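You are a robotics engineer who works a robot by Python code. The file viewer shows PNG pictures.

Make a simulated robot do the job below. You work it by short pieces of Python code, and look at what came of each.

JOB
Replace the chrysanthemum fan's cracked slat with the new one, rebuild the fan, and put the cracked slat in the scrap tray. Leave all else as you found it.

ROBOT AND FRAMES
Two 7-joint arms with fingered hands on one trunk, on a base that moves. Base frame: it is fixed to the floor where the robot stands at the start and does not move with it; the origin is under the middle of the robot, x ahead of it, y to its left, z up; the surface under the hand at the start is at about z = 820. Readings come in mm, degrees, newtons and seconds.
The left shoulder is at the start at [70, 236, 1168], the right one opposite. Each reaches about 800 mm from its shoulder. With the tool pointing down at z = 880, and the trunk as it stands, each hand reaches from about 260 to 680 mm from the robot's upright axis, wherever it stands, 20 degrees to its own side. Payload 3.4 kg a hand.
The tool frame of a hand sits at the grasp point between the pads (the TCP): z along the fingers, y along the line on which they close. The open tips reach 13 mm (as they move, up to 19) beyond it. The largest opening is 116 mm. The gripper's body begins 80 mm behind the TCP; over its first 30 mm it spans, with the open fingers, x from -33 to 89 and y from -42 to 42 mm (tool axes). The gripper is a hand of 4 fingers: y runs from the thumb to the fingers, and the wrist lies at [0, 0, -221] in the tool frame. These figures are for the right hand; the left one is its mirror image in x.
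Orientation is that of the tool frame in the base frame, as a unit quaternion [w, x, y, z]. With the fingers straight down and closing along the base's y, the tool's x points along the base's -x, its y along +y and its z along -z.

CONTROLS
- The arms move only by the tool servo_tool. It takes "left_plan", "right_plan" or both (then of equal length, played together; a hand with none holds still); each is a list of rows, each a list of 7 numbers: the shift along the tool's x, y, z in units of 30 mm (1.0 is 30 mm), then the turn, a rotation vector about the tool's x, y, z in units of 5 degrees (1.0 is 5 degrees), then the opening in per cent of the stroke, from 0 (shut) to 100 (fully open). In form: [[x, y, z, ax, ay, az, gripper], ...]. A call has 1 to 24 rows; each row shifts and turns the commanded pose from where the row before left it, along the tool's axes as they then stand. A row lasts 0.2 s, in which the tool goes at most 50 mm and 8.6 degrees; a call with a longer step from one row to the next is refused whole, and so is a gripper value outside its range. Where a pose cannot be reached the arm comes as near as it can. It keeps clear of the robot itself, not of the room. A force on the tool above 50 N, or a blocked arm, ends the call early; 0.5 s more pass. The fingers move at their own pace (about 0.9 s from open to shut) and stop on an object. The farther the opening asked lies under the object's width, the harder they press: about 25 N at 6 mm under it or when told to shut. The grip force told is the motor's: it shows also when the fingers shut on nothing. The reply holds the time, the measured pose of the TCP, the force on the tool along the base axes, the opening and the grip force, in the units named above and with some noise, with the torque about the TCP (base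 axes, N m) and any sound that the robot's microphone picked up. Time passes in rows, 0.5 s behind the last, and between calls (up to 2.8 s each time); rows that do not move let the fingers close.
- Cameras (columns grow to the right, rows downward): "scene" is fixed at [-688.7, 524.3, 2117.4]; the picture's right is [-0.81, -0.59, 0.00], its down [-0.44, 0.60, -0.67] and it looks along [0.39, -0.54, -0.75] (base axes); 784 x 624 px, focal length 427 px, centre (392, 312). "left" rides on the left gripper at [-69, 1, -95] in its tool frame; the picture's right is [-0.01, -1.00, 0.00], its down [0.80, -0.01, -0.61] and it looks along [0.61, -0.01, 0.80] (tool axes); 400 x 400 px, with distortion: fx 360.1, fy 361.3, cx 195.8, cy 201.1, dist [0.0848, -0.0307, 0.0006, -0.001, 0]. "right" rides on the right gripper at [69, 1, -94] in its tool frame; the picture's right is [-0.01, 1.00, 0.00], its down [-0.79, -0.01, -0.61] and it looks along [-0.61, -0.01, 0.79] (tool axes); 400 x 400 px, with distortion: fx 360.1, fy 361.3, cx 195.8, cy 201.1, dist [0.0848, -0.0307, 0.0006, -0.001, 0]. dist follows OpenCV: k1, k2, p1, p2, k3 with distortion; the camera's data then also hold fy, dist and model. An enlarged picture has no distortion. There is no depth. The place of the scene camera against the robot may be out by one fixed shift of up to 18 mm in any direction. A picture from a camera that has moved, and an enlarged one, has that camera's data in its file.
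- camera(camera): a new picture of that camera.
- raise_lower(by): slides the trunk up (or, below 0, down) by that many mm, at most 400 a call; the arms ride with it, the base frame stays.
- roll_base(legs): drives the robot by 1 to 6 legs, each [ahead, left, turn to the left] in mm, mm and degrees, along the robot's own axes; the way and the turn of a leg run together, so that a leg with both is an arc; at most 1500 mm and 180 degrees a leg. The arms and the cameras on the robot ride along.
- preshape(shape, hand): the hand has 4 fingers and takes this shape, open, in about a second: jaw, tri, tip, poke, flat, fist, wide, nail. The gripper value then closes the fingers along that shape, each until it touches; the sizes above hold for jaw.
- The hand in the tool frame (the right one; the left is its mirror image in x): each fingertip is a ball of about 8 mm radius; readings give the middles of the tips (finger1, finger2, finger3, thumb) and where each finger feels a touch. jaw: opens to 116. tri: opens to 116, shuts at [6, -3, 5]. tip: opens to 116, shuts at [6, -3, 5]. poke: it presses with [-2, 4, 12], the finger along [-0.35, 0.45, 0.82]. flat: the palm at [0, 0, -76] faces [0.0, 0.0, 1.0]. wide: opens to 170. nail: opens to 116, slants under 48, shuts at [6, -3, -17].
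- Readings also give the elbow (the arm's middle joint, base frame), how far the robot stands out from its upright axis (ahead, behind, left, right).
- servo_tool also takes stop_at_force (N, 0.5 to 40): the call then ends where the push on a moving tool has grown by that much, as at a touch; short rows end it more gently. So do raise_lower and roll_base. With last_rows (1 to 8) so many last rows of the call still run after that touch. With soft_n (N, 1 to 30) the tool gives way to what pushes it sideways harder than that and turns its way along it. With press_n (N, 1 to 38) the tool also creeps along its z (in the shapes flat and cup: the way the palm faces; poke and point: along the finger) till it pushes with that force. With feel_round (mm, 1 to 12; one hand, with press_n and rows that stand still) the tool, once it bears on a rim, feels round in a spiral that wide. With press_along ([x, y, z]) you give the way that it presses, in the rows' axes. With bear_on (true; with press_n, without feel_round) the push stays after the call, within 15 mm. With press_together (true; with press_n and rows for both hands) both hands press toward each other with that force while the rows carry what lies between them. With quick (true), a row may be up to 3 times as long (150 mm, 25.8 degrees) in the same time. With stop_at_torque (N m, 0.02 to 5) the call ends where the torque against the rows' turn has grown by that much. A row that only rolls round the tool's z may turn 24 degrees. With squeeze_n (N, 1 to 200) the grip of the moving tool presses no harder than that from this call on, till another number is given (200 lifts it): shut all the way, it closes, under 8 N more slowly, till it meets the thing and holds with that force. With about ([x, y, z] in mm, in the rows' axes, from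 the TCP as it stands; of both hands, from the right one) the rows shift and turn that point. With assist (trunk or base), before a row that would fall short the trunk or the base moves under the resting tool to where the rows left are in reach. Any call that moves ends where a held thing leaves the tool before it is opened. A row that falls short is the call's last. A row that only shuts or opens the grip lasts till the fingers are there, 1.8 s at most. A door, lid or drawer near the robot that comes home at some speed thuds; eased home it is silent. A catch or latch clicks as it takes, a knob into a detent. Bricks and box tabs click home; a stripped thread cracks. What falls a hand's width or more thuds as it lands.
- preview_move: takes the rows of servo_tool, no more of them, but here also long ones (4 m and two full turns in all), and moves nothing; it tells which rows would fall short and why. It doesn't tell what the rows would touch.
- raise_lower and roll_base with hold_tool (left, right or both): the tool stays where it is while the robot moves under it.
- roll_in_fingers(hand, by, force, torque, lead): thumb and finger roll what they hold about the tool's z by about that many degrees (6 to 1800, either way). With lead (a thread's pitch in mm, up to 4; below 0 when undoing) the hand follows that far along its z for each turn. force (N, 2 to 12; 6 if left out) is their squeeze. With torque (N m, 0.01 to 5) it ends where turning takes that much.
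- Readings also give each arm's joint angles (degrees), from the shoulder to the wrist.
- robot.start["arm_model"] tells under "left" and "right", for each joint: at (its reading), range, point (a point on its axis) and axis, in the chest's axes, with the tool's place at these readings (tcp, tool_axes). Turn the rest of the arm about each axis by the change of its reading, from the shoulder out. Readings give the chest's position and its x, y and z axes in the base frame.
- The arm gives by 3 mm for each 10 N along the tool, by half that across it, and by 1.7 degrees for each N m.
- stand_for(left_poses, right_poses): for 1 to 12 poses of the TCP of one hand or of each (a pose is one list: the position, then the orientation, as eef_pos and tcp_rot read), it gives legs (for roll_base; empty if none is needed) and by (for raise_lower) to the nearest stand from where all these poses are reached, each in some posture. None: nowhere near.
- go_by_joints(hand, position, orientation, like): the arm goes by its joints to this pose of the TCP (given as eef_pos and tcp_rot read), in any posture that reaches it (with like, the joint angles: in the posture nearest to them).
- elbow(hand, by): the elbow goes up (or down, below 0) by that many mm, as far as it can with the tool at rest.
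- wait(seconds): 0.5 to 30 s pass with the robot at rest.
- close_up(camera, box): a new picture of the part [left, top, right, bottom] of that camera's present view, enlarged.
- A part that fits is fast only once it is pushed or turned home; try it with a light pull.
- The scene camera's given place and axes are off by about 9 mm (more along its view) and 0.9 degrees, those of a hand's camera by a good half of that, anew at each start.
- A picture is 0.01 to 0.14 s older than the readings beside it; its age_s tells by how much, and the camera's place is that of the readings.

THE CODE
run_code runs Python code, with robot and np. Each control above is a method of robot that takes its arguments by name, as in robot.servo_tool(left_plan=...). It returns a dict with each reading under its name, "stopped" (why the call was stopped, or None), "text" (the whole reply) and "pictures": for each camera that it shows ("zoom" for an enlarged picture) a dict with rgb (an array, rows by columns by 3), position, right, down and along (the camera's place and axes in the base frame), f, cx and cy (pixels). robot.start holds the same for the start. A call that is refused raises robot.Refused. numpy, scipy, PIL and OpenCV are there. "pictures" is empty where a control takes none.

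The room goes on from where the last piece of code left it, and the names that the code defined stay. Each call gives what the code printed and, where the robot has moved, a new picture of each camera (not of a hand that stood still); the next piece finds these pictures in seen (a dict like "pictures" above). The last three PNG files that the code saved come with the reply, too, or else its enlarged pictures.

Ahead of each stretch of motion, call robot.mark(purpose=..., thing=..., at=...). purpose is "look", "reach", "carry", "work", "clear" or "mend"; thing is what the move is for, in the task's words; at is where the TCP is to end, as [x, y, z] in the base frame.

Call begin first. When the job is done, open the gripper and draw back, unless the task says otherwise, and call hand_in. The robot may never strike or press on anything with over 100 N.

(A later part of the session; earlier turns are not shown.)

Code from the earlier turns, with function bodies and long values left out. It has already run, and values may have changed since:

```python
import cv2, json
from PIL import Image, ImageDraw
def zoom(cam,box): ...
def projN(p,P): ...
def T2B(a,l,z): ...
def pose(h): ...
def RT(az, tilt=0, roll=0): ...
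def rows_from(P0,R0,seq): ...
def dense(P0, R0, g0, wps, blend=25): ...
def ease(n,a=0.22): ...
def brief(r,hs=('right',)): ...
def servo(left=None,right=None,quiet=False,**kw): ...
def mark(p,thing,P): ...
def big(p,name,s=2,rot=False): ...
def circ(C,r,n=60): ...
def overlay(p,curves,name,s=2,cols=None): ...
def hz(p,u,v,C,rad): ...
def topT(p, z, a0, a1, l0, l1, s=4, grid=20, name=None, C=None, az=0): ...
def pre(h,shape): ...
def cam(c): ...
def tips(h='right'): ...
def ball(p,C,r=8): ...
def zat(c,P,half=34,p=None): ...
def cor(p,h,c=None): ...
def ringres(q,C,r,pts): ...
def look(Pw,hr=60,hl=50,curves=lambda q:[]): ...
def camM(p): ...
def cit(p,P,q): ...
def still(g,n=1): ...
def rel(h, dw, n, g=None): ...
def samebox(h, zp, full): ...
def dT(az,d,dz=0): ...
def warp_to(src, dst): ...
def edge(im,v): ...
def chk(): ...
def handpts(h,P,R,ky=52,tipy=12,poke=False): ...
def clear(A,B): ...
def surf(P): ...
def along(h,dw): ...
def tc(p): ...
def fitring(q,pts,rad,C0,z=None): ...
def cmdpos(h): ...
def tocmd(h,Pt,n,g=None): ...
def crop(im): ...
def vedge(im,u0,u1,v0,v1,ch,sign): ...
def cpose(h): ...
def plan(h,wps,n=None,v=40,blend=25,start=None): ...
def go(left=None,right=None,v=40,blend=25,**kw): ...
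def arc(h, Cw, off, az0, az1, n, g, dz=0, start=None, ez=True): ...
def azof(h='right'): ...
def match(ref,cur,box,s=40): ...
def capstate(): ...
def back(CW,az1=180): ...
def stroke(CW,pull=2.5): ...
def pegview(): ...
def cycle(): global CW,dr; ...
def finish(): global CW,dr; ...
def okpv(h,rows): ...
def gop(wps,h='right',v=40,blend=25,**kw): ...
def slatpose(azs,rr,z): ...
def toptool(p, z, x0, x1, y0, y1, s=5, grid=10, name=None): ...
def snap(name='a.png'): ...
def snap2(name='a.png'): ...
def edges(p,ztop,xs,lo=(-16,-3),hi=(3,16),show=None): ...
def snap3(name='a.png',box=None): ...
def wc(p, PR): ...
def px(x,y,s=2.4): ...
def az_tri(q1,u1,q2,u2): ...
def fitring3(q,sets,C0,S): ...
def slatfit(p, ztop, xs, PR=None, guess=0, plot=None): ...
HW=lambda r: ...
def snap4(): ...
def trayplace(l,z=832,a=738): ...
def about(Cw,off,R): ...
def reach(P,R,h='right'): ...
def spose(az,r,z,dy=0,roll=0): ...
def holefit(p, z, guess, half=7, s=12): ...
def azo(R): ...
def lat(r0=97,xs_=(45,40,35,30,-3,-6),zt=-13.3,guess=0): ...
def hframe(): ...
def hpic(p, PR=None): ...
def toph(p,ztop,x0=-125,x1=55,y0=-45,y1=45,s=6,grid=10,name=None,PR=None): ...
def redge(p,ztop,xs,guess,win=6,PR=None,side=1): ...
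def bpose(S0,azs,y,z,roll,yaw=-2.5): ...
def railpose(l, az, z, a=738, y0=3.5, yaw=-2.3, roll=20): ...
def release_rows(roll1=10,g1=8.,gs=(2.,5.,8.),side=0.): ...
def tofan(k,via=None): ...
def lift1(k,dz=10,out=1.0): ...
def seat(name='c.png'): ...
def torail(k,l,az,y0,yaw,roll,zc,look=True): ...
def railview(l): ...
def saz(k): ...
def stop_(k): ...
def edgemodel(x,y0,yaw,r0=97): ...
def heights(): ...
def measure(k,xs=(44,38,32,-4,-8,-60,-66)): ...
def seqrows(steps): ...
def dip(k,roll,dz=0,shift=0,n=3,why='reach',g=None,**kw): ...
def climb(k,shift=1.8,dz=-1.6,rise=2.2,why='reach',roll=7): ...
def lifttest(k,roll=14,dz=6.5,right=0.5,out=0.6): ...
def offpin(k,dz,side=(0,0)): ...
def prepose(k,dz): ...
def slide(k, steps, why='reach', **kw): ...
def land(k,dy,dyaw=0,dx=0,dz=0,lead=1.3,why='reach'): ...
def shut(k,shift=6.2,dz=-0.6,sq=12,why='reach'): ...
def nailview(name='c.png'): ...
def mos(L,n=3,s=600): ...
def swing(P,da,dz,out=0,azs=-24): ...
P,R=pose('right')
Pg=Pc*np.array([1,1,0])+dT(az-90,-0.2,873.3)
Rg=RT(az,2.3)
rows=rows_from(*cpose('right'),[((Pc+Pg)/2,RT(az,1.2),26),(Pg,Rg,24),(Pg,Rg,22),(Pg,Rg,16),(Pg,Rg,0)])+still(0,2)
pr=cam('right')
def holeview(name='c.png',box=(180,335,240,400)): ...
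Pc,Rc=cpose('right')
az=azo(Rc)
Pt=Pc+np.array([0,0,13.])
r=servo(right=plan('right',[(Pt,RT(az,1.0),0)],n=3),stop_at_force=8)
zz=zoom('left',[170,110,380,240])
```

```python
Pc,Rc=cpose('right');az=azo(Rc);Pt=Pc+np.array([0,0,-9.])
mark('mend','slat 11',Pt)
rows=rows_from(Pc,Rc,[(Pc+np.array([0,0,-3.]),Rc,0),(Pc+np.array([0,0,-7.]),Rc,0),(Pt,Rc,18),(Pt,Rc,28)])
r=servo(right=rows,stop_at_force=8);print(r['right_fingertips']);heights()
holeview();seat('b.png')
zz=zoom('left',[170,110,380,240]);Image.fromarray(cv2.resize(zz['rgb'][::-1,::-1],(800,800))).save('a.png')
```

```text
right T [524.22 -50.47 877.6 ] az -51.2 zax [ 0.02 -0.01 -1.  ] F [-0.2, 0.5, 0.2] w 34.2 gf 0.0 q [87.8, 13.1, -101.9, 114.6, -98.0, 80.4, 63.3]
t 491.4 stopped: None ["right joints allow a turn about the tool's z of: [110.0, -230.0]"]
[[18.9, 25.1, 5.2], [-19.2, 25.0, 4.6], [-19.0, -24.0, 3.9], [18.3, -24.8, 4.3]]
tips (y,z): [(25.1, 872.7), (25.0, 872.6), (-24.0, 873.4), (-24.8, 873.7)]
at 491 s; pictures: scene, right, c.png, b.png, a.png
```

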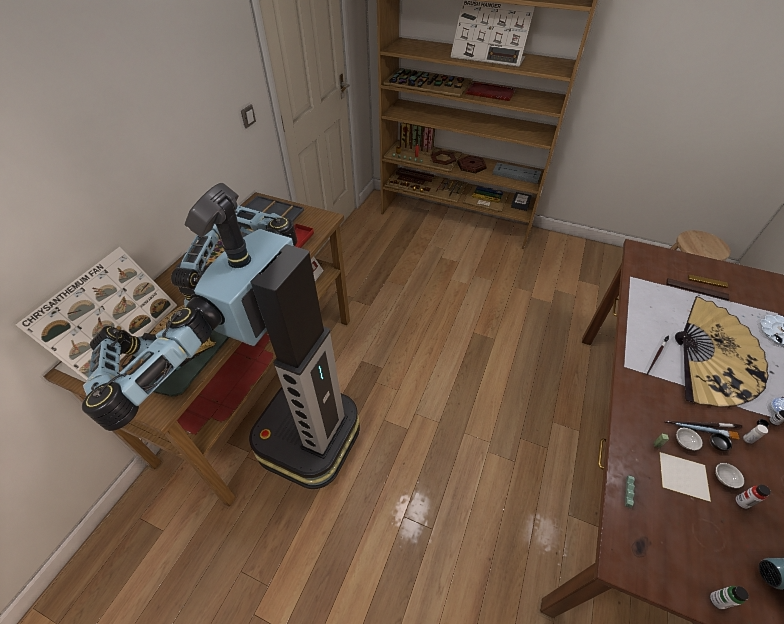

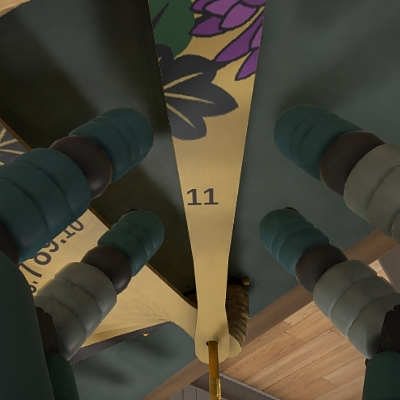

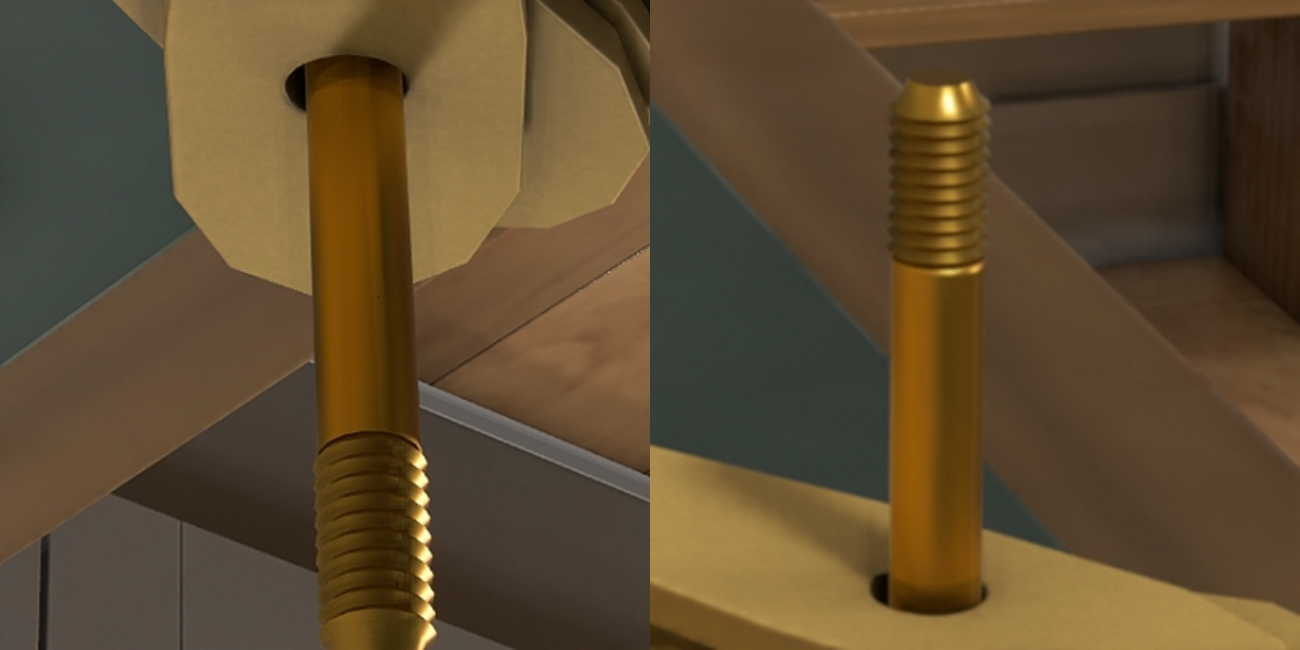

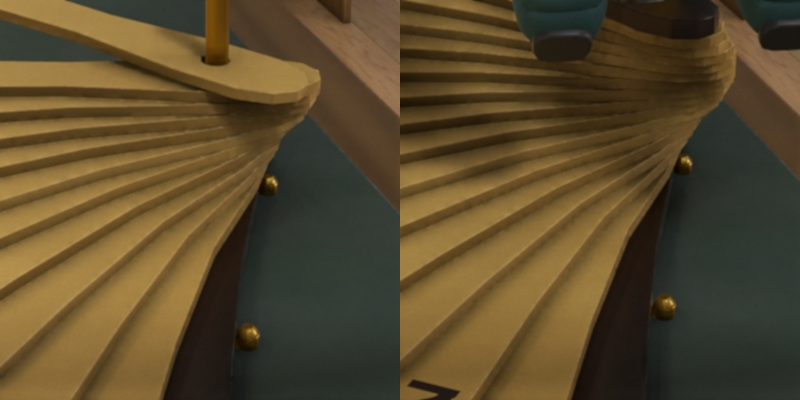

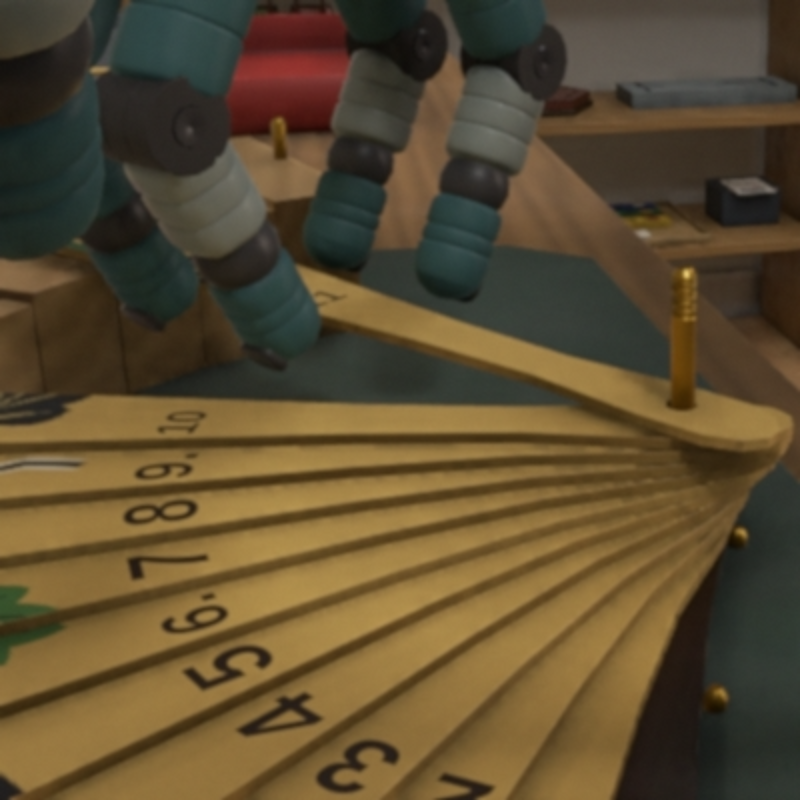

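```python
from scipy.optimize import minimize
from scipy.ndimage import map_coordinates
def slatfit(p,ztop,g=(0,0),r0=100,xs=None,pitch=0,PR=None,name='b.png',hw=None,span=(3,3)):
    # centre line of a level slat in the level hand frame: y0 at x=0, yaw (deg, + = outer end to the right)
    hw=hw or HW;P,R=PR or pose('right');q=hpic(p,(P,R));xs=np.arange(-66,48,2.) if xs is None else np.array(xs,float)
    im=cv2.GaussianBlur(p['rgb'].astype('f4'),(0,0),0.6)
    def samp(x,y):
        z=P[2]-ztop-x*np.tan(np.radians(pitch));u,v=projN(q,np.stack([x,y,z],-1))
        return np.stack([map_coordinates(im[...,c],[v,u],order=1,mode='nearest') for c in range(3)],-1)
    def score(y0,yaw,sc=1):
        s=0
        for side in(-1,1):
            y=y0+xs*np.tan(np.radians(yaw))+side*hw(r0+xs)*sc
            a,b=samp(xs,y-side*.45),samp(xs,y+side*.45);s+=np.clip((a-b)@np.array([.7,.4,-.3]),-10,60).mean()
        return s
    best=max((score(y0,yw),y0,yw) for y0 in g[0]+np.arange(-span[0],span[0]+.01,.4) for yw in g[1]+np.arange(-span[1],span[1]+.01,.5))
    o=minimize(lambda v:-score(v[0],v[1],v[2]/20),[best[1],best[2],20],method='Nelder-Mead',options=dict(initial_simplex=np.array([best[1],best[2],20])+np.vstack([np.zeros(3),np.eye(3)*.4])))
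    y0,yaw,sc=o.x[0],o.x[1],o.x[2]/20
    if name:
        I=toph(p,ztop,PR=(P,R));d=ImageDraw.Draw(I)
        for side in(-1,1):
            for x in xs[::3]:
                y=y0+x*np.tan(np.radians(yaw))+side*hw(r0+x)*sc;d.ellipse([(y+45)*6-2,(55-x)*6-2,(y+45)*6+2,(55-x)*6+2],fill=(255,0,0))
        I.save(name)
    print('centre y0 %.2f yaw %.2f width scale %.3f score %.0f'%(y0,yaw,sc,-o.fun));return y0,yaw,sc
pr=cam('right');f=slatfit(pr,869.4,pitch=2.3,r0=100)
print('cmd-act',cmdpos('right')-pose('right')[0])
```

```text
centre y0 -0.65 yaw -1.54 width scale 0.991 score 105
cmd-act [ 1.48  1.79 -0.1 ]
at 491 s; pictures: scene, b.png
```

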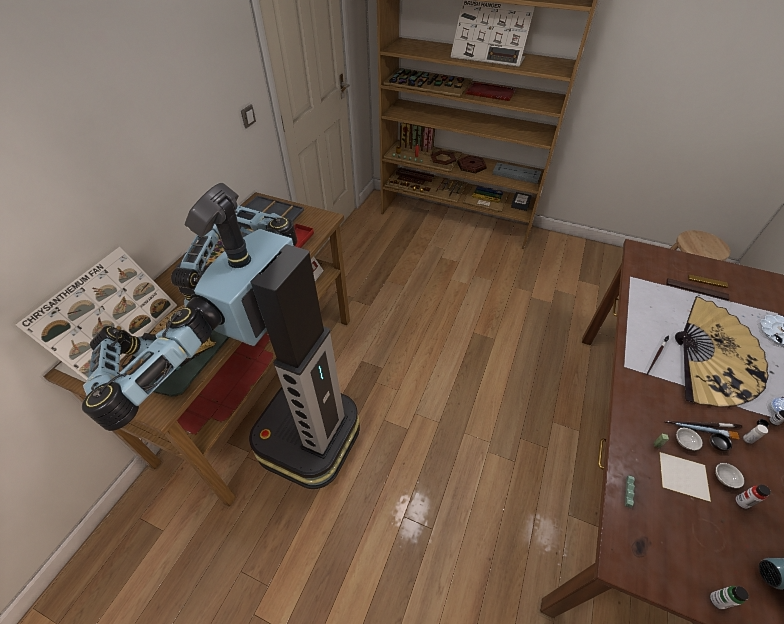

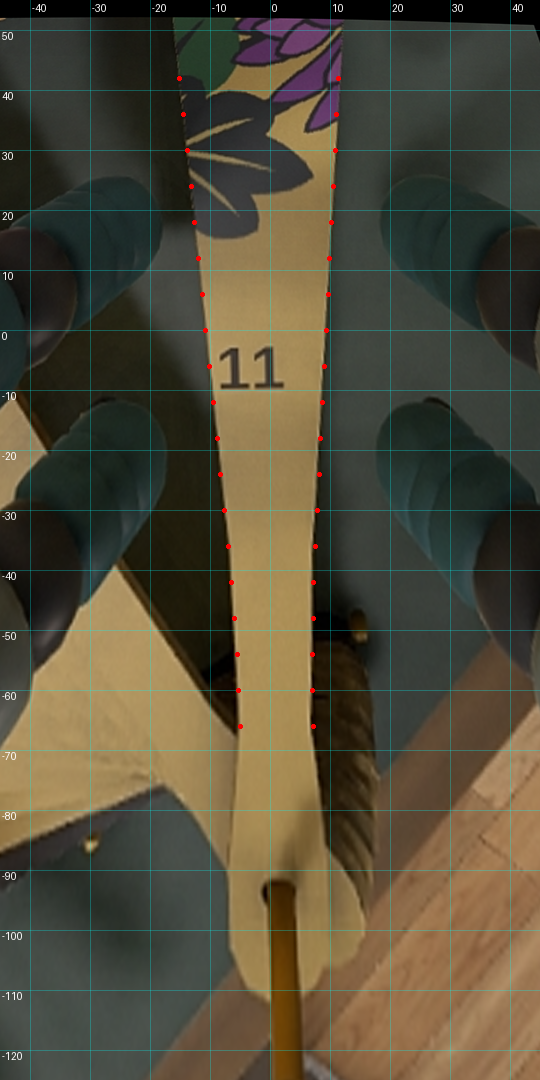

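```python
P,R=pose('right');az=azo(R)-f[1]
C=P*np.array([1,1,0])+dT(az-90,f[0])+dT(az,0.5)
Pg=C+np.array([0,0,855.6]);Rg=RT(az,2.3)
mark('mend','slat 11',Pg)
r=servo(right=plan('right',[(C+np.array([0,0,888.]),Rg,45)],n=2),quiet=True)
pre('right','nail')
rows=plan('right',[(Pg+np.array([0,0,14.]),Rg,24),(Pg,Rg,23)],n=6,blend=5)
for r_,g in zip(rows,[65,38,26,23,23,23]):r_[6]=float(g)
r=servo(right=rows,stop_at_force=10);print(r['right_fingertips']);heights()
pr=cam('right');f=slatfit(pr,869.4,pitch=2.3,xs=np.r_[np.arange(-66,-58,2),np.arange(-12,0,2),np.arange(26,48,2)])
print('cmd-act',cmdpos('right')-pose('right')[0])
zz=zoom('left',[230,140,340,230]);Image.fromarray(cv2.resize(zz['rgb'][::-1,::-1],(800,800))).save('a.png')
```

```text
nail 115.3 [[19.3, 64.6, 5.3], [-19.2, 64.6, 5.3], [-19.5, -65.3, 4.7], [17.7, -66.4, 4.4]]
right T [524.5 -49.2 856.7] az -49.7 zax [ 0.03 -0.02 -1.  ] F [-1.2, -0.1, -0.6] w 26.9 gf 0.0 q [86.2, 11.3, -104.7, 113.1, -101.1, 79.4, 62.9]
t 495.1 stopped: None ["right joints allow a turn about the tool's z of: [110.0, -230.0]"]
[[19.0, 21.0, -16.7], [-19.1, 22.1, -18.7], [-19.2, -21.8, -17.5], [19.1, -20.5, -18.0]]
tips (y,z): [(21.0, 874.1), (22.1, 874.6), (-21.8, 873.4), (-20.5, 875.5)]
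centre y0 -0.45 yaw -0.08 width scale 1.009 score 84
cmd-act [ 1.16 -1.2  -1.41]
at 495 s; pictures: scene, right, b.png, a.png
```

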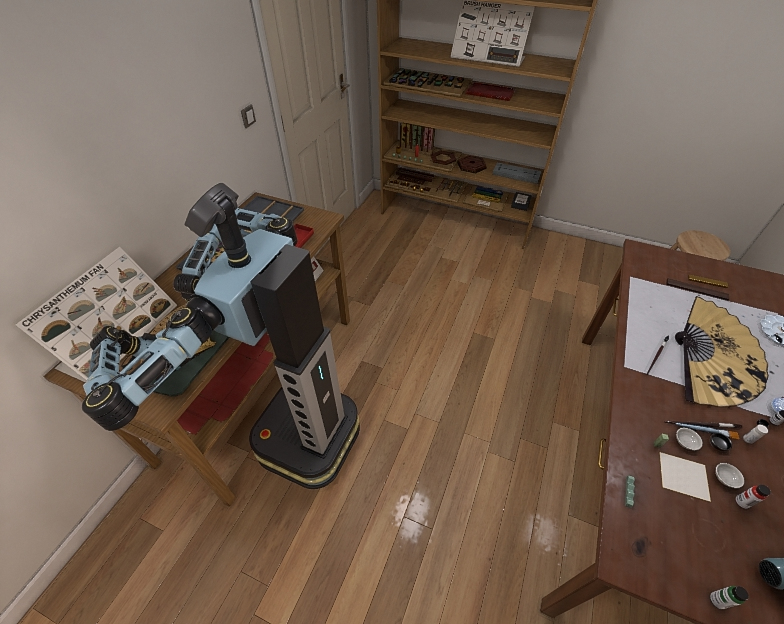

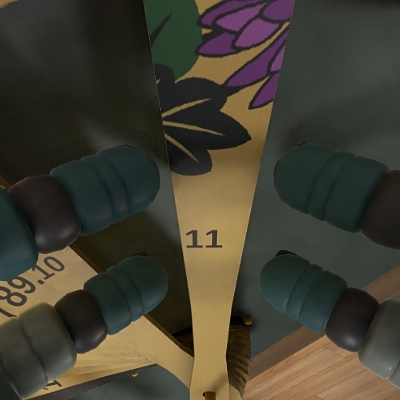

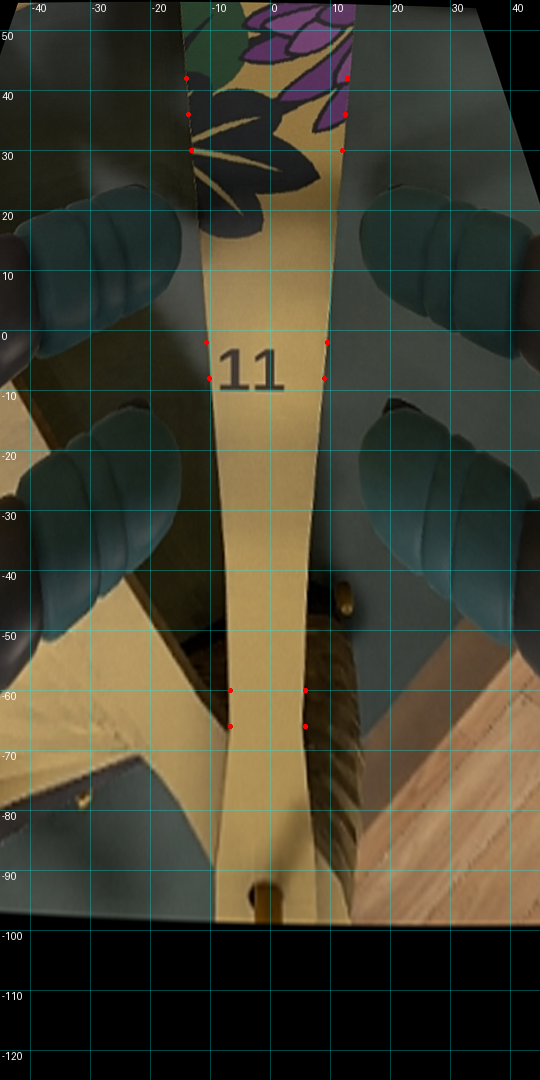

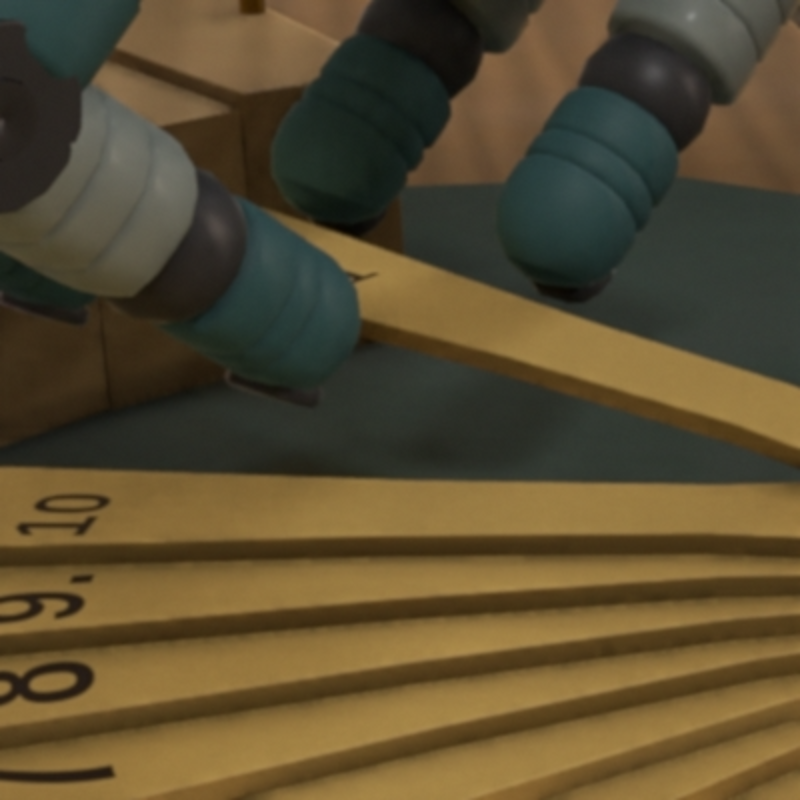

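```python
Pc,Rc=cpose('right');az=azo(Rc);Pg=Pc+dT(az-90,-0.4,-1.7)
mark('reach','slat 11',Pg)
rows=rows_from(Pc,Rc,[(Pg,Rc,20),(Pg,Rc,15),(Pg,Rc,10),(Pg,Rc,0)])+still(0,2)
r=servo(right=rows,squeeze_n=12);print(r['right_fingertips']);heights()
pr=cam('right');f=slatfit(pr,869.4,pitch=2.3,xs=np.r_[np.arange(-66,-58,2),np.arange(-12,-4,2),np.arange(28,48,2)])
zz=zoom('left',[230,140,340,230]);Image.fromarray(cv2.resize(zz['rgb'][::-1,::-1],(800,800))).save('a.png')
z1=zoom('right',[150,110,290,290]);Image.fromarray(cv2.resize(z1['rgb'],(900,900))).save('c.png')
```

```text
right T [523.81 -48.64 856.5 ] az -49.8 zax [ 0.04 -0.02 -1.  ] F [-1.0, 1.6, 6.8] w 13.8 gf 12.2 q [86.4, 11.3, -104.6, 113.0, -101.0, 79.5, 62.9]
t 497.1 stopped: None ['right_touch: [[19.6, 10.7, -12.5], [-15.3, 8.9, -10.5], [-14.3, -8.9, -10.5], [21.4, -11.8, -10.7]]', "right joints allow a turn about the tool's z of: [110.0, -230.0]"]
[[19.2, 13.9, -18.3], [-19.0, 12.2, -19.0], [-19.0, -12.0, -19.1], [19.4, -13.4, -18.2]]
tips (y,z): [(14.0, 875.6), (12.3, 874.5), (-11.9, 874.8), (-13.3, 875.7)]
centre y0 -0.09 yaw -0.65 width scale 0.990 score 75
at 500 s; pictures: scene, right, b.png, a.png, c.png
```

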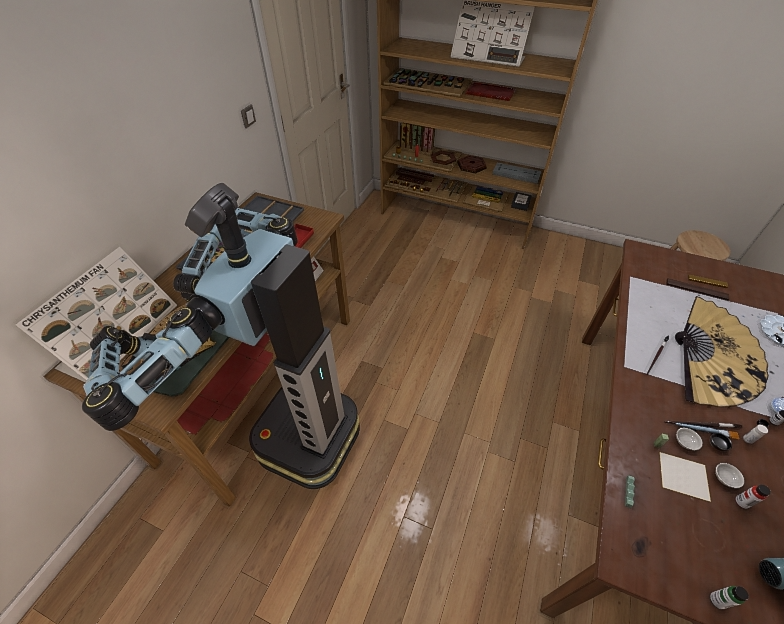

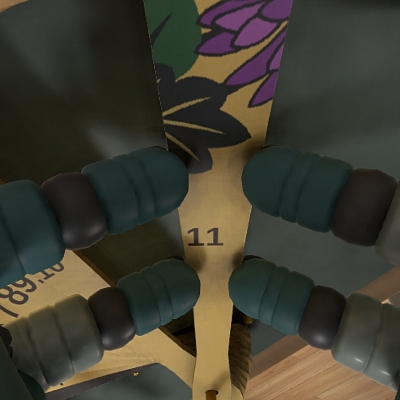

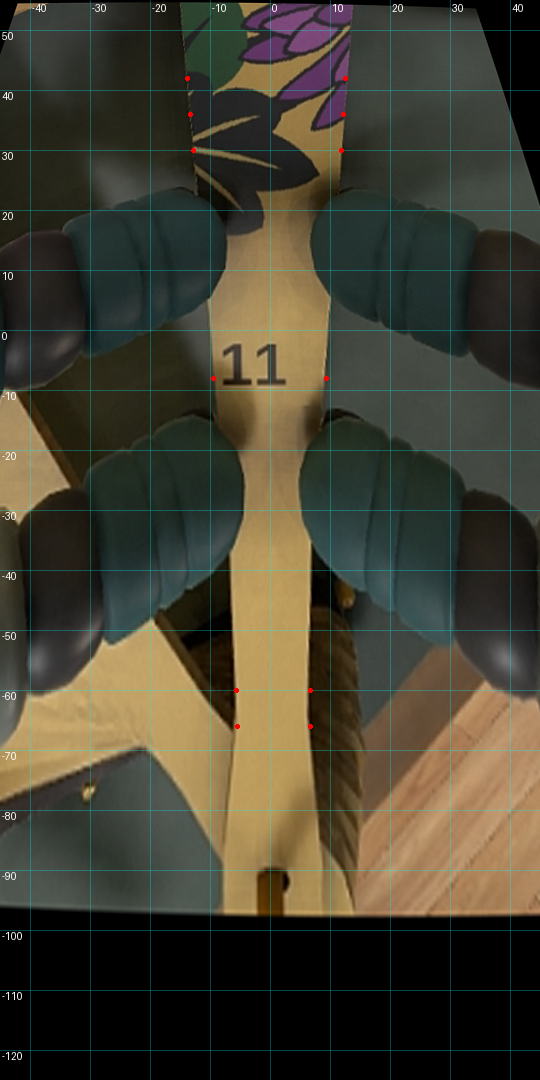

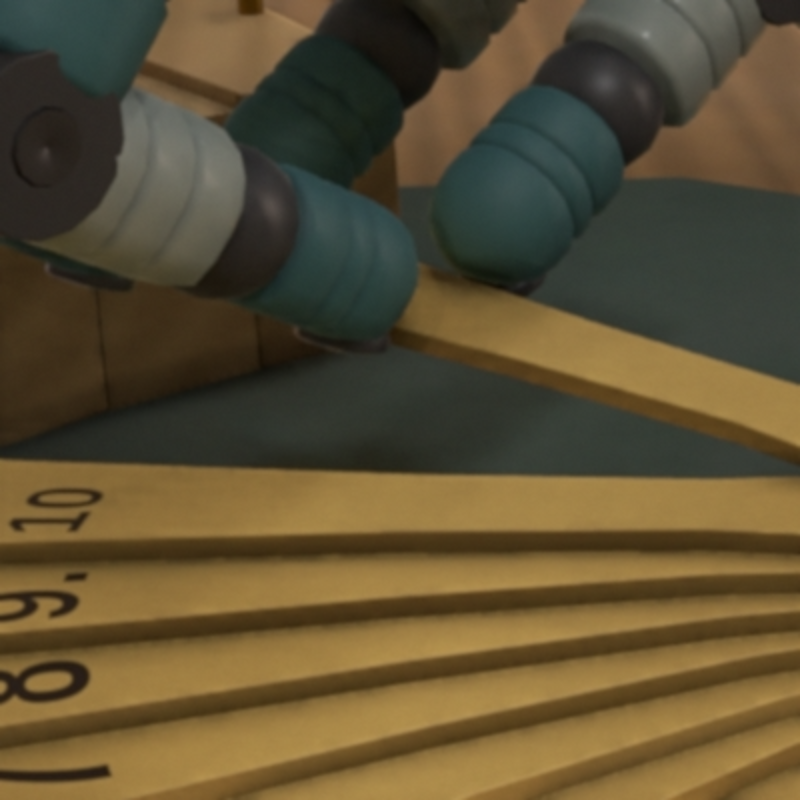

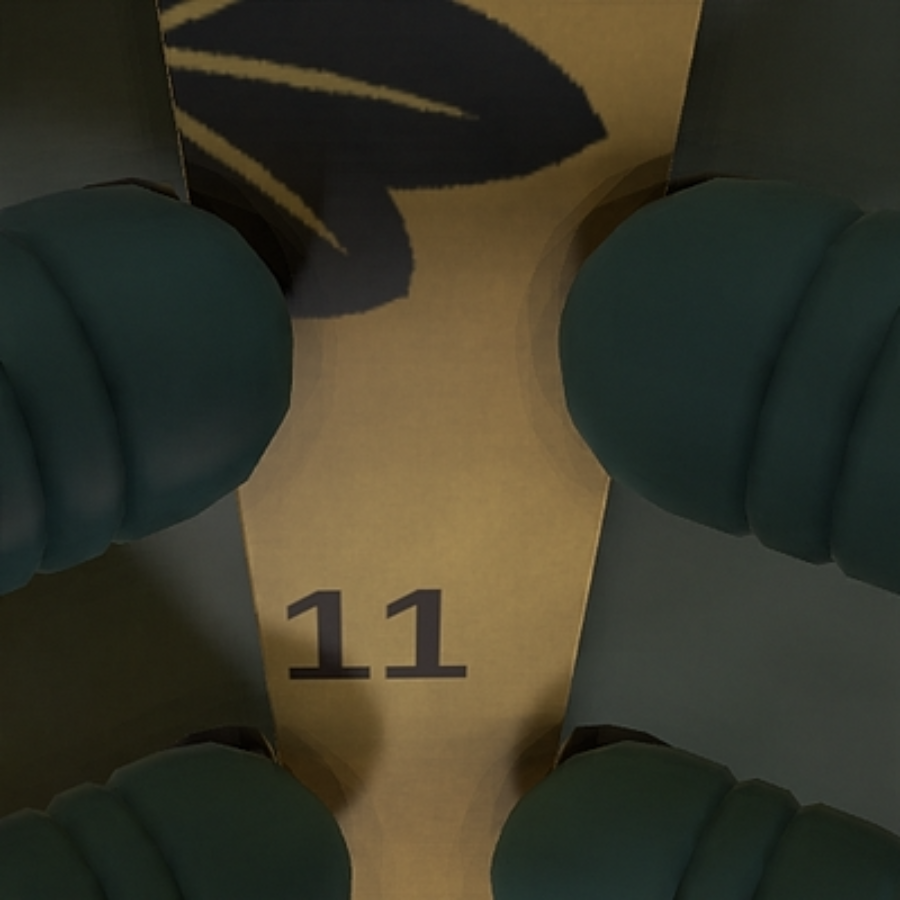

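```python
Pc,Rc=cpose('right');P,R=pose('right');az=azo(Rc);print('cmd-act',Pc-P)
Pt=P+dT(az-90,-0.3,13.)
mark('carry','slat 11',Pt)
r=servo(right=plan('right',[(Pt,RT(az,2.0),0)],n=4),stop_at_force=12);print(r['right_fingertips']);heights()
holeview(box=(180,350,240,400))
zz=zoom('left',[170,110,380,240]);Image.fromarray(cv2.resize(zz['rgb'][::-1,::-1],(800,800))).save('a.png')
z1=zoom('right',[150,110,290,290]);Image.fromarray(cv2.resize(z1['rgb'],(900,900))).save('b.png')
```

```text
cmd-act [ 2.19 -0.77 -2.64]
right T [525.22 -46.9  868.7 ] az -49.8 zax [ 0.03 -0.02 -1.  ] F [-0.4, -0.2, -0.6] w 12.5 gf 11.9 q [87.2, 11.8, -102.8, 113.6, -98.9, 80.4, 62.3]
t 505.8 stopped: None ['right_touch: [[21.3, 11.2, -11.4], [-14.0, 8.6, -11.6], [-13.9, -9.1, -9.9], [21.9, -12.5, -10.1]]', "right joints allow a turn about the tool's z of: [110.0, -230.0]"]
[[19.3, 11.9, -18.4], [-19.0, 12.2, -19.0], [-19.8, -12.7, -17.9], [18.6, -14.0, -17.8]]
tips (y,z): [(11.9, 887.7), (12.2, 887.1), (-12.7, 885.9), (-14.0, 887.1)]
at 506 s; pictures: scene, right, c.png, a.png, b.png
```

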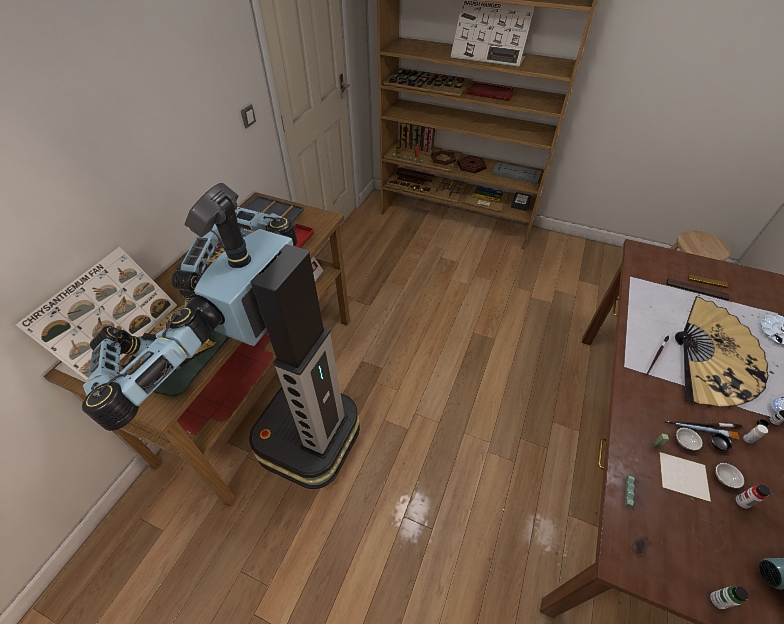

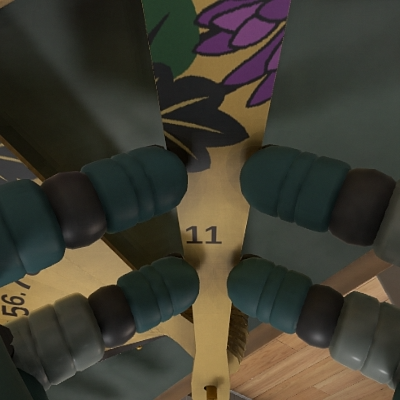

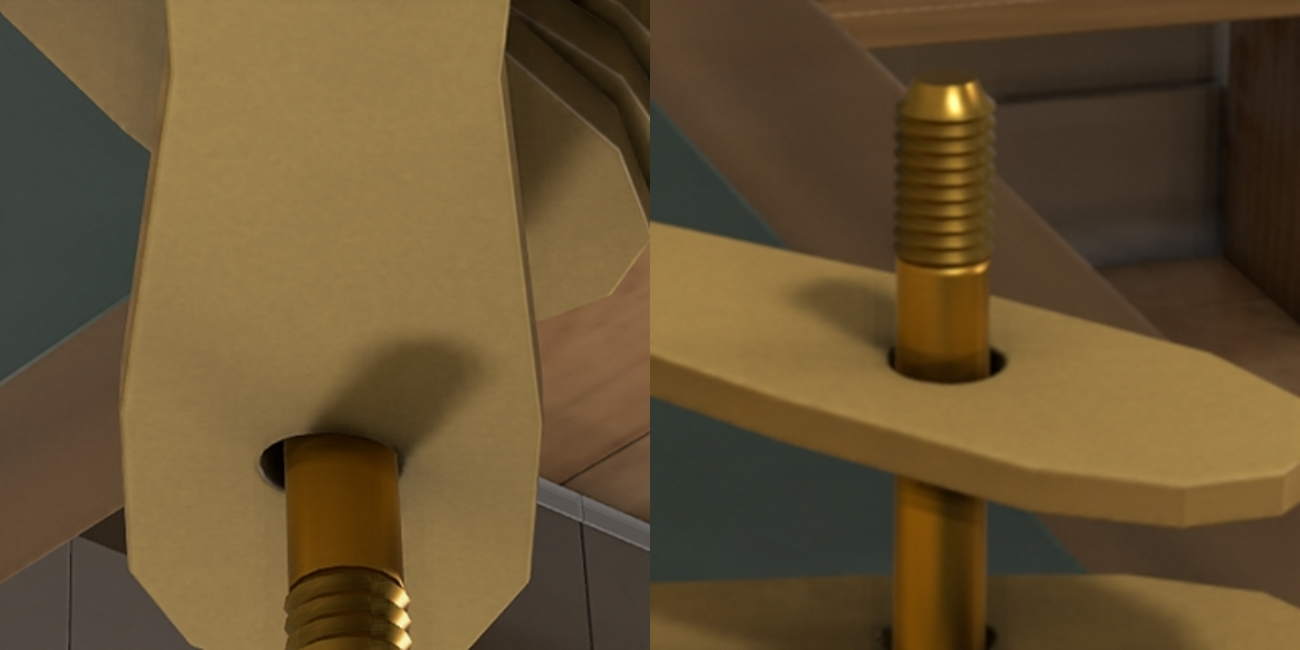

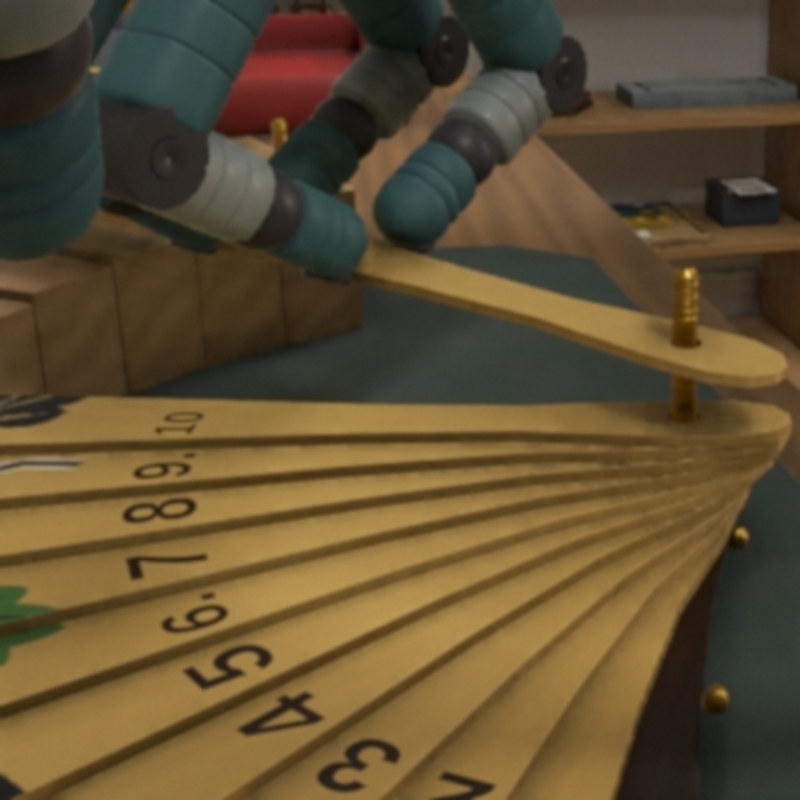

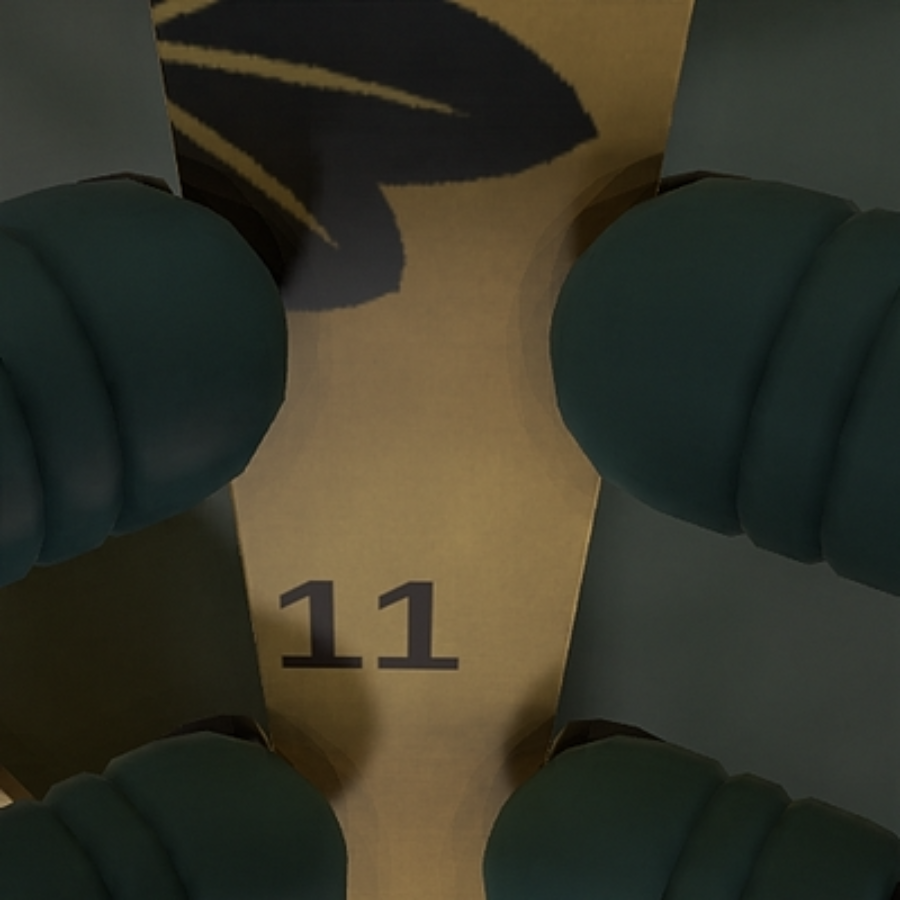

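```python
Pc,Rc=cpose('right');P,R=pose('right');az=azo(Rc)
Pt=T2B(742,-534.5,824);Rt=RT(1.5);mark('carry','slat 11',Pt)
P1=Pc+dT(az-90,0.5,24.)
r=servo(right=tocmd('right',P1,5),stop_at_force=8,quiet=True);print(r['stopped'])
holeview(box=(180,350,240,400))
if not r['stopped']:
    r=gop([(P1+np.array([0,0,14.]),Rc,0),(T2B(600,-160,915),RT(-38,1),0),(T2B(722,-490,880),RT(-2),0),(Pt+np.array([0,0,13.]),Rt,0)],v=40,blend=40)
    print(r['right_fingertips']);railview(-535)
```

```text
None
right T [ 742.91 -535.35  839.1 ] az 1.5 zax [ 0. -0. -1.] F [-0.7, 0.7, -0.3] w 12.5 gf 12.0 q [84.5, 57.8, -103.1, 63.1, -84.6, 72.8, -87.1]
t 511.9 stopped: None ['right_touch: [[22.2, 11.0, -11.2], [-14.2, 8.8, -10.1], [-13.7, -8.9, -10.2], [23.3, -12.1, -10.0]]', "right joints allow a turn about the tool's z of: [260.0, -80.0]"]
[[19.6, 13.3, -18.0], [-19.0, 12.2, -19.0], [-19.1, -12.3, -19.0], [18.8, -13.5, -18.1]]
at 512 s; pictures: scene, right, c.png, a.png, b.png
```

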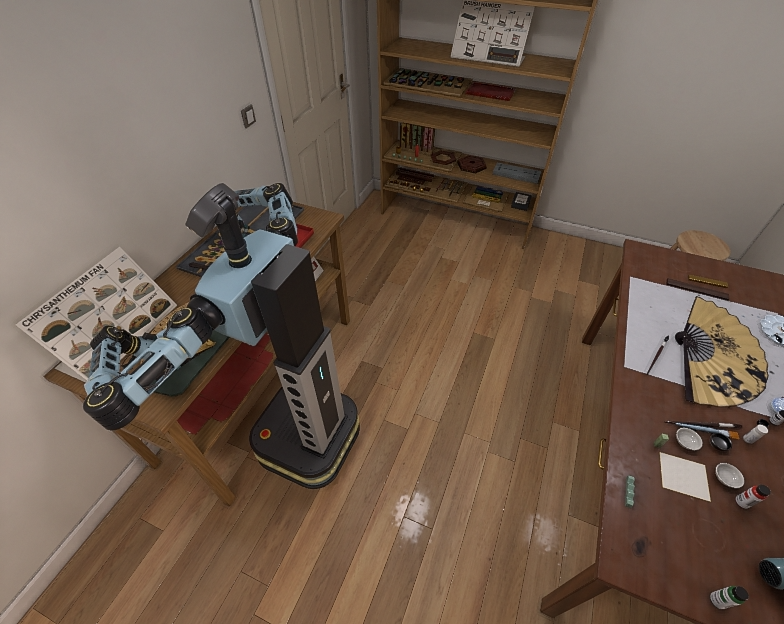

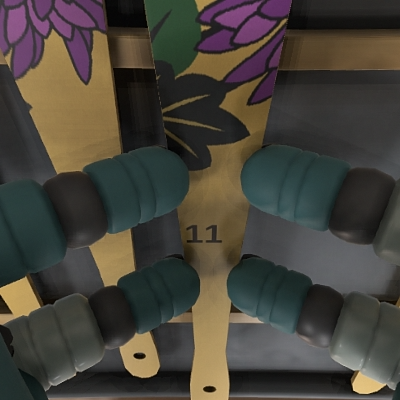

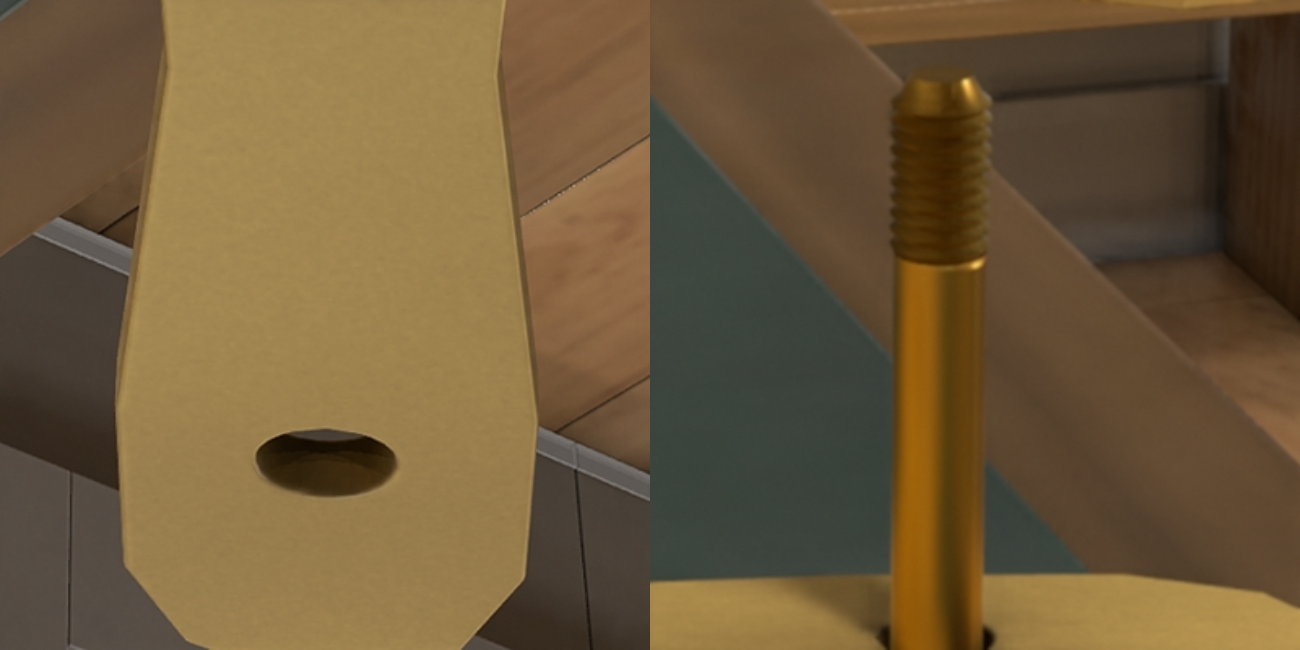

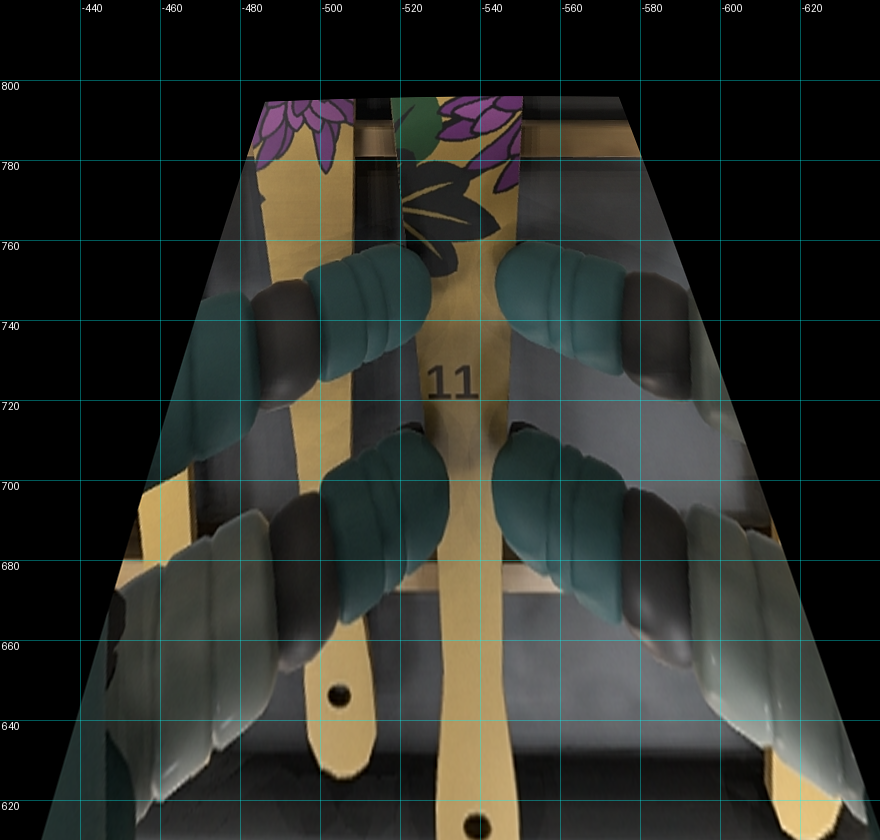

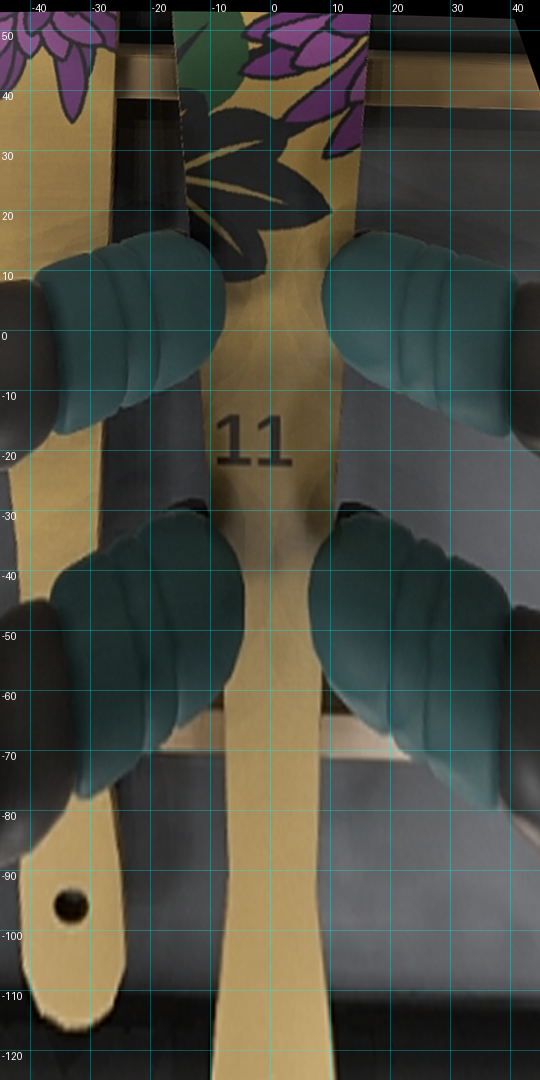

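```python
Pc,Rc=cpose('right');Pt=T2B(742,-537,823.0);Rt=RT(1.5);mark('carry','slat 11',Pt)
r=servo(right=plan('right',[(Pt,Rt,0)],n=4),stop_at_force=8);print(r['right_fingertips'])
mark('clear','slat 11',Pt+np.array([0,0,14.]))
Pc,Rc=cpose('right')
r=servo(right=rows_from(Pc,Rc,[(Pc,Rc,8),(Pc+np.array([0,0,.6]),Rc,17),(Pc+np.array([0,0,1.5]),Rc,18),(Pc+np.array([0,0,6.]),Rc,18),(Pc+np.array([0,0,14.]),Rc,17)]));print(r['right_fingertips'])
railview(-535)
```

```text
right T [ 743.09 -535.91  823.4 ] az 1.7 zax [ 0. -0. -1.] F [-0.2, 0.7, 2.5] w 12.6 gf 12.4 q [82.4, 56.5, -103.0, 60.6, -84.1, 71.1, -88.4]
t 513.0 stopped: None ['right_touch: [[21.3, 11.0, -11.4], [-14.0, 9.4, -10.8], [-14.2, -8.9, -10.4], [22.6, -11.8, -9.7]]', "right joints allow a turn about the tool's z of: [260.0, -80.0]"]
[[19.6, 13.3, -18.0], [-19.0, 12.2, -19.0], [-19.1, -12.3, -19.0], [18.8, -13.5, -18.1]]
right T [ 742.38 -535.44  837.7 ] az 1.5 zax [ 0. -0. -1.] F [0.4, -0.7, -0.8] w 20.0 gf 0.1 q [84.0, 57.5, -102.7, 62.2, -84.6, 72.8, -87.7]
t 515.2 stopped: None ["right joints allow a turn about the tool's z of: [260.0, -80.0]"]
[[19.2, 18.1, -17.6], [-19.7, 18.2, -17.3], [-19.1, -18.1, -17.9], [18.5, -17.4, -17.1]]
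at 515 s; pictures: scene, right, a.png, b.png
```

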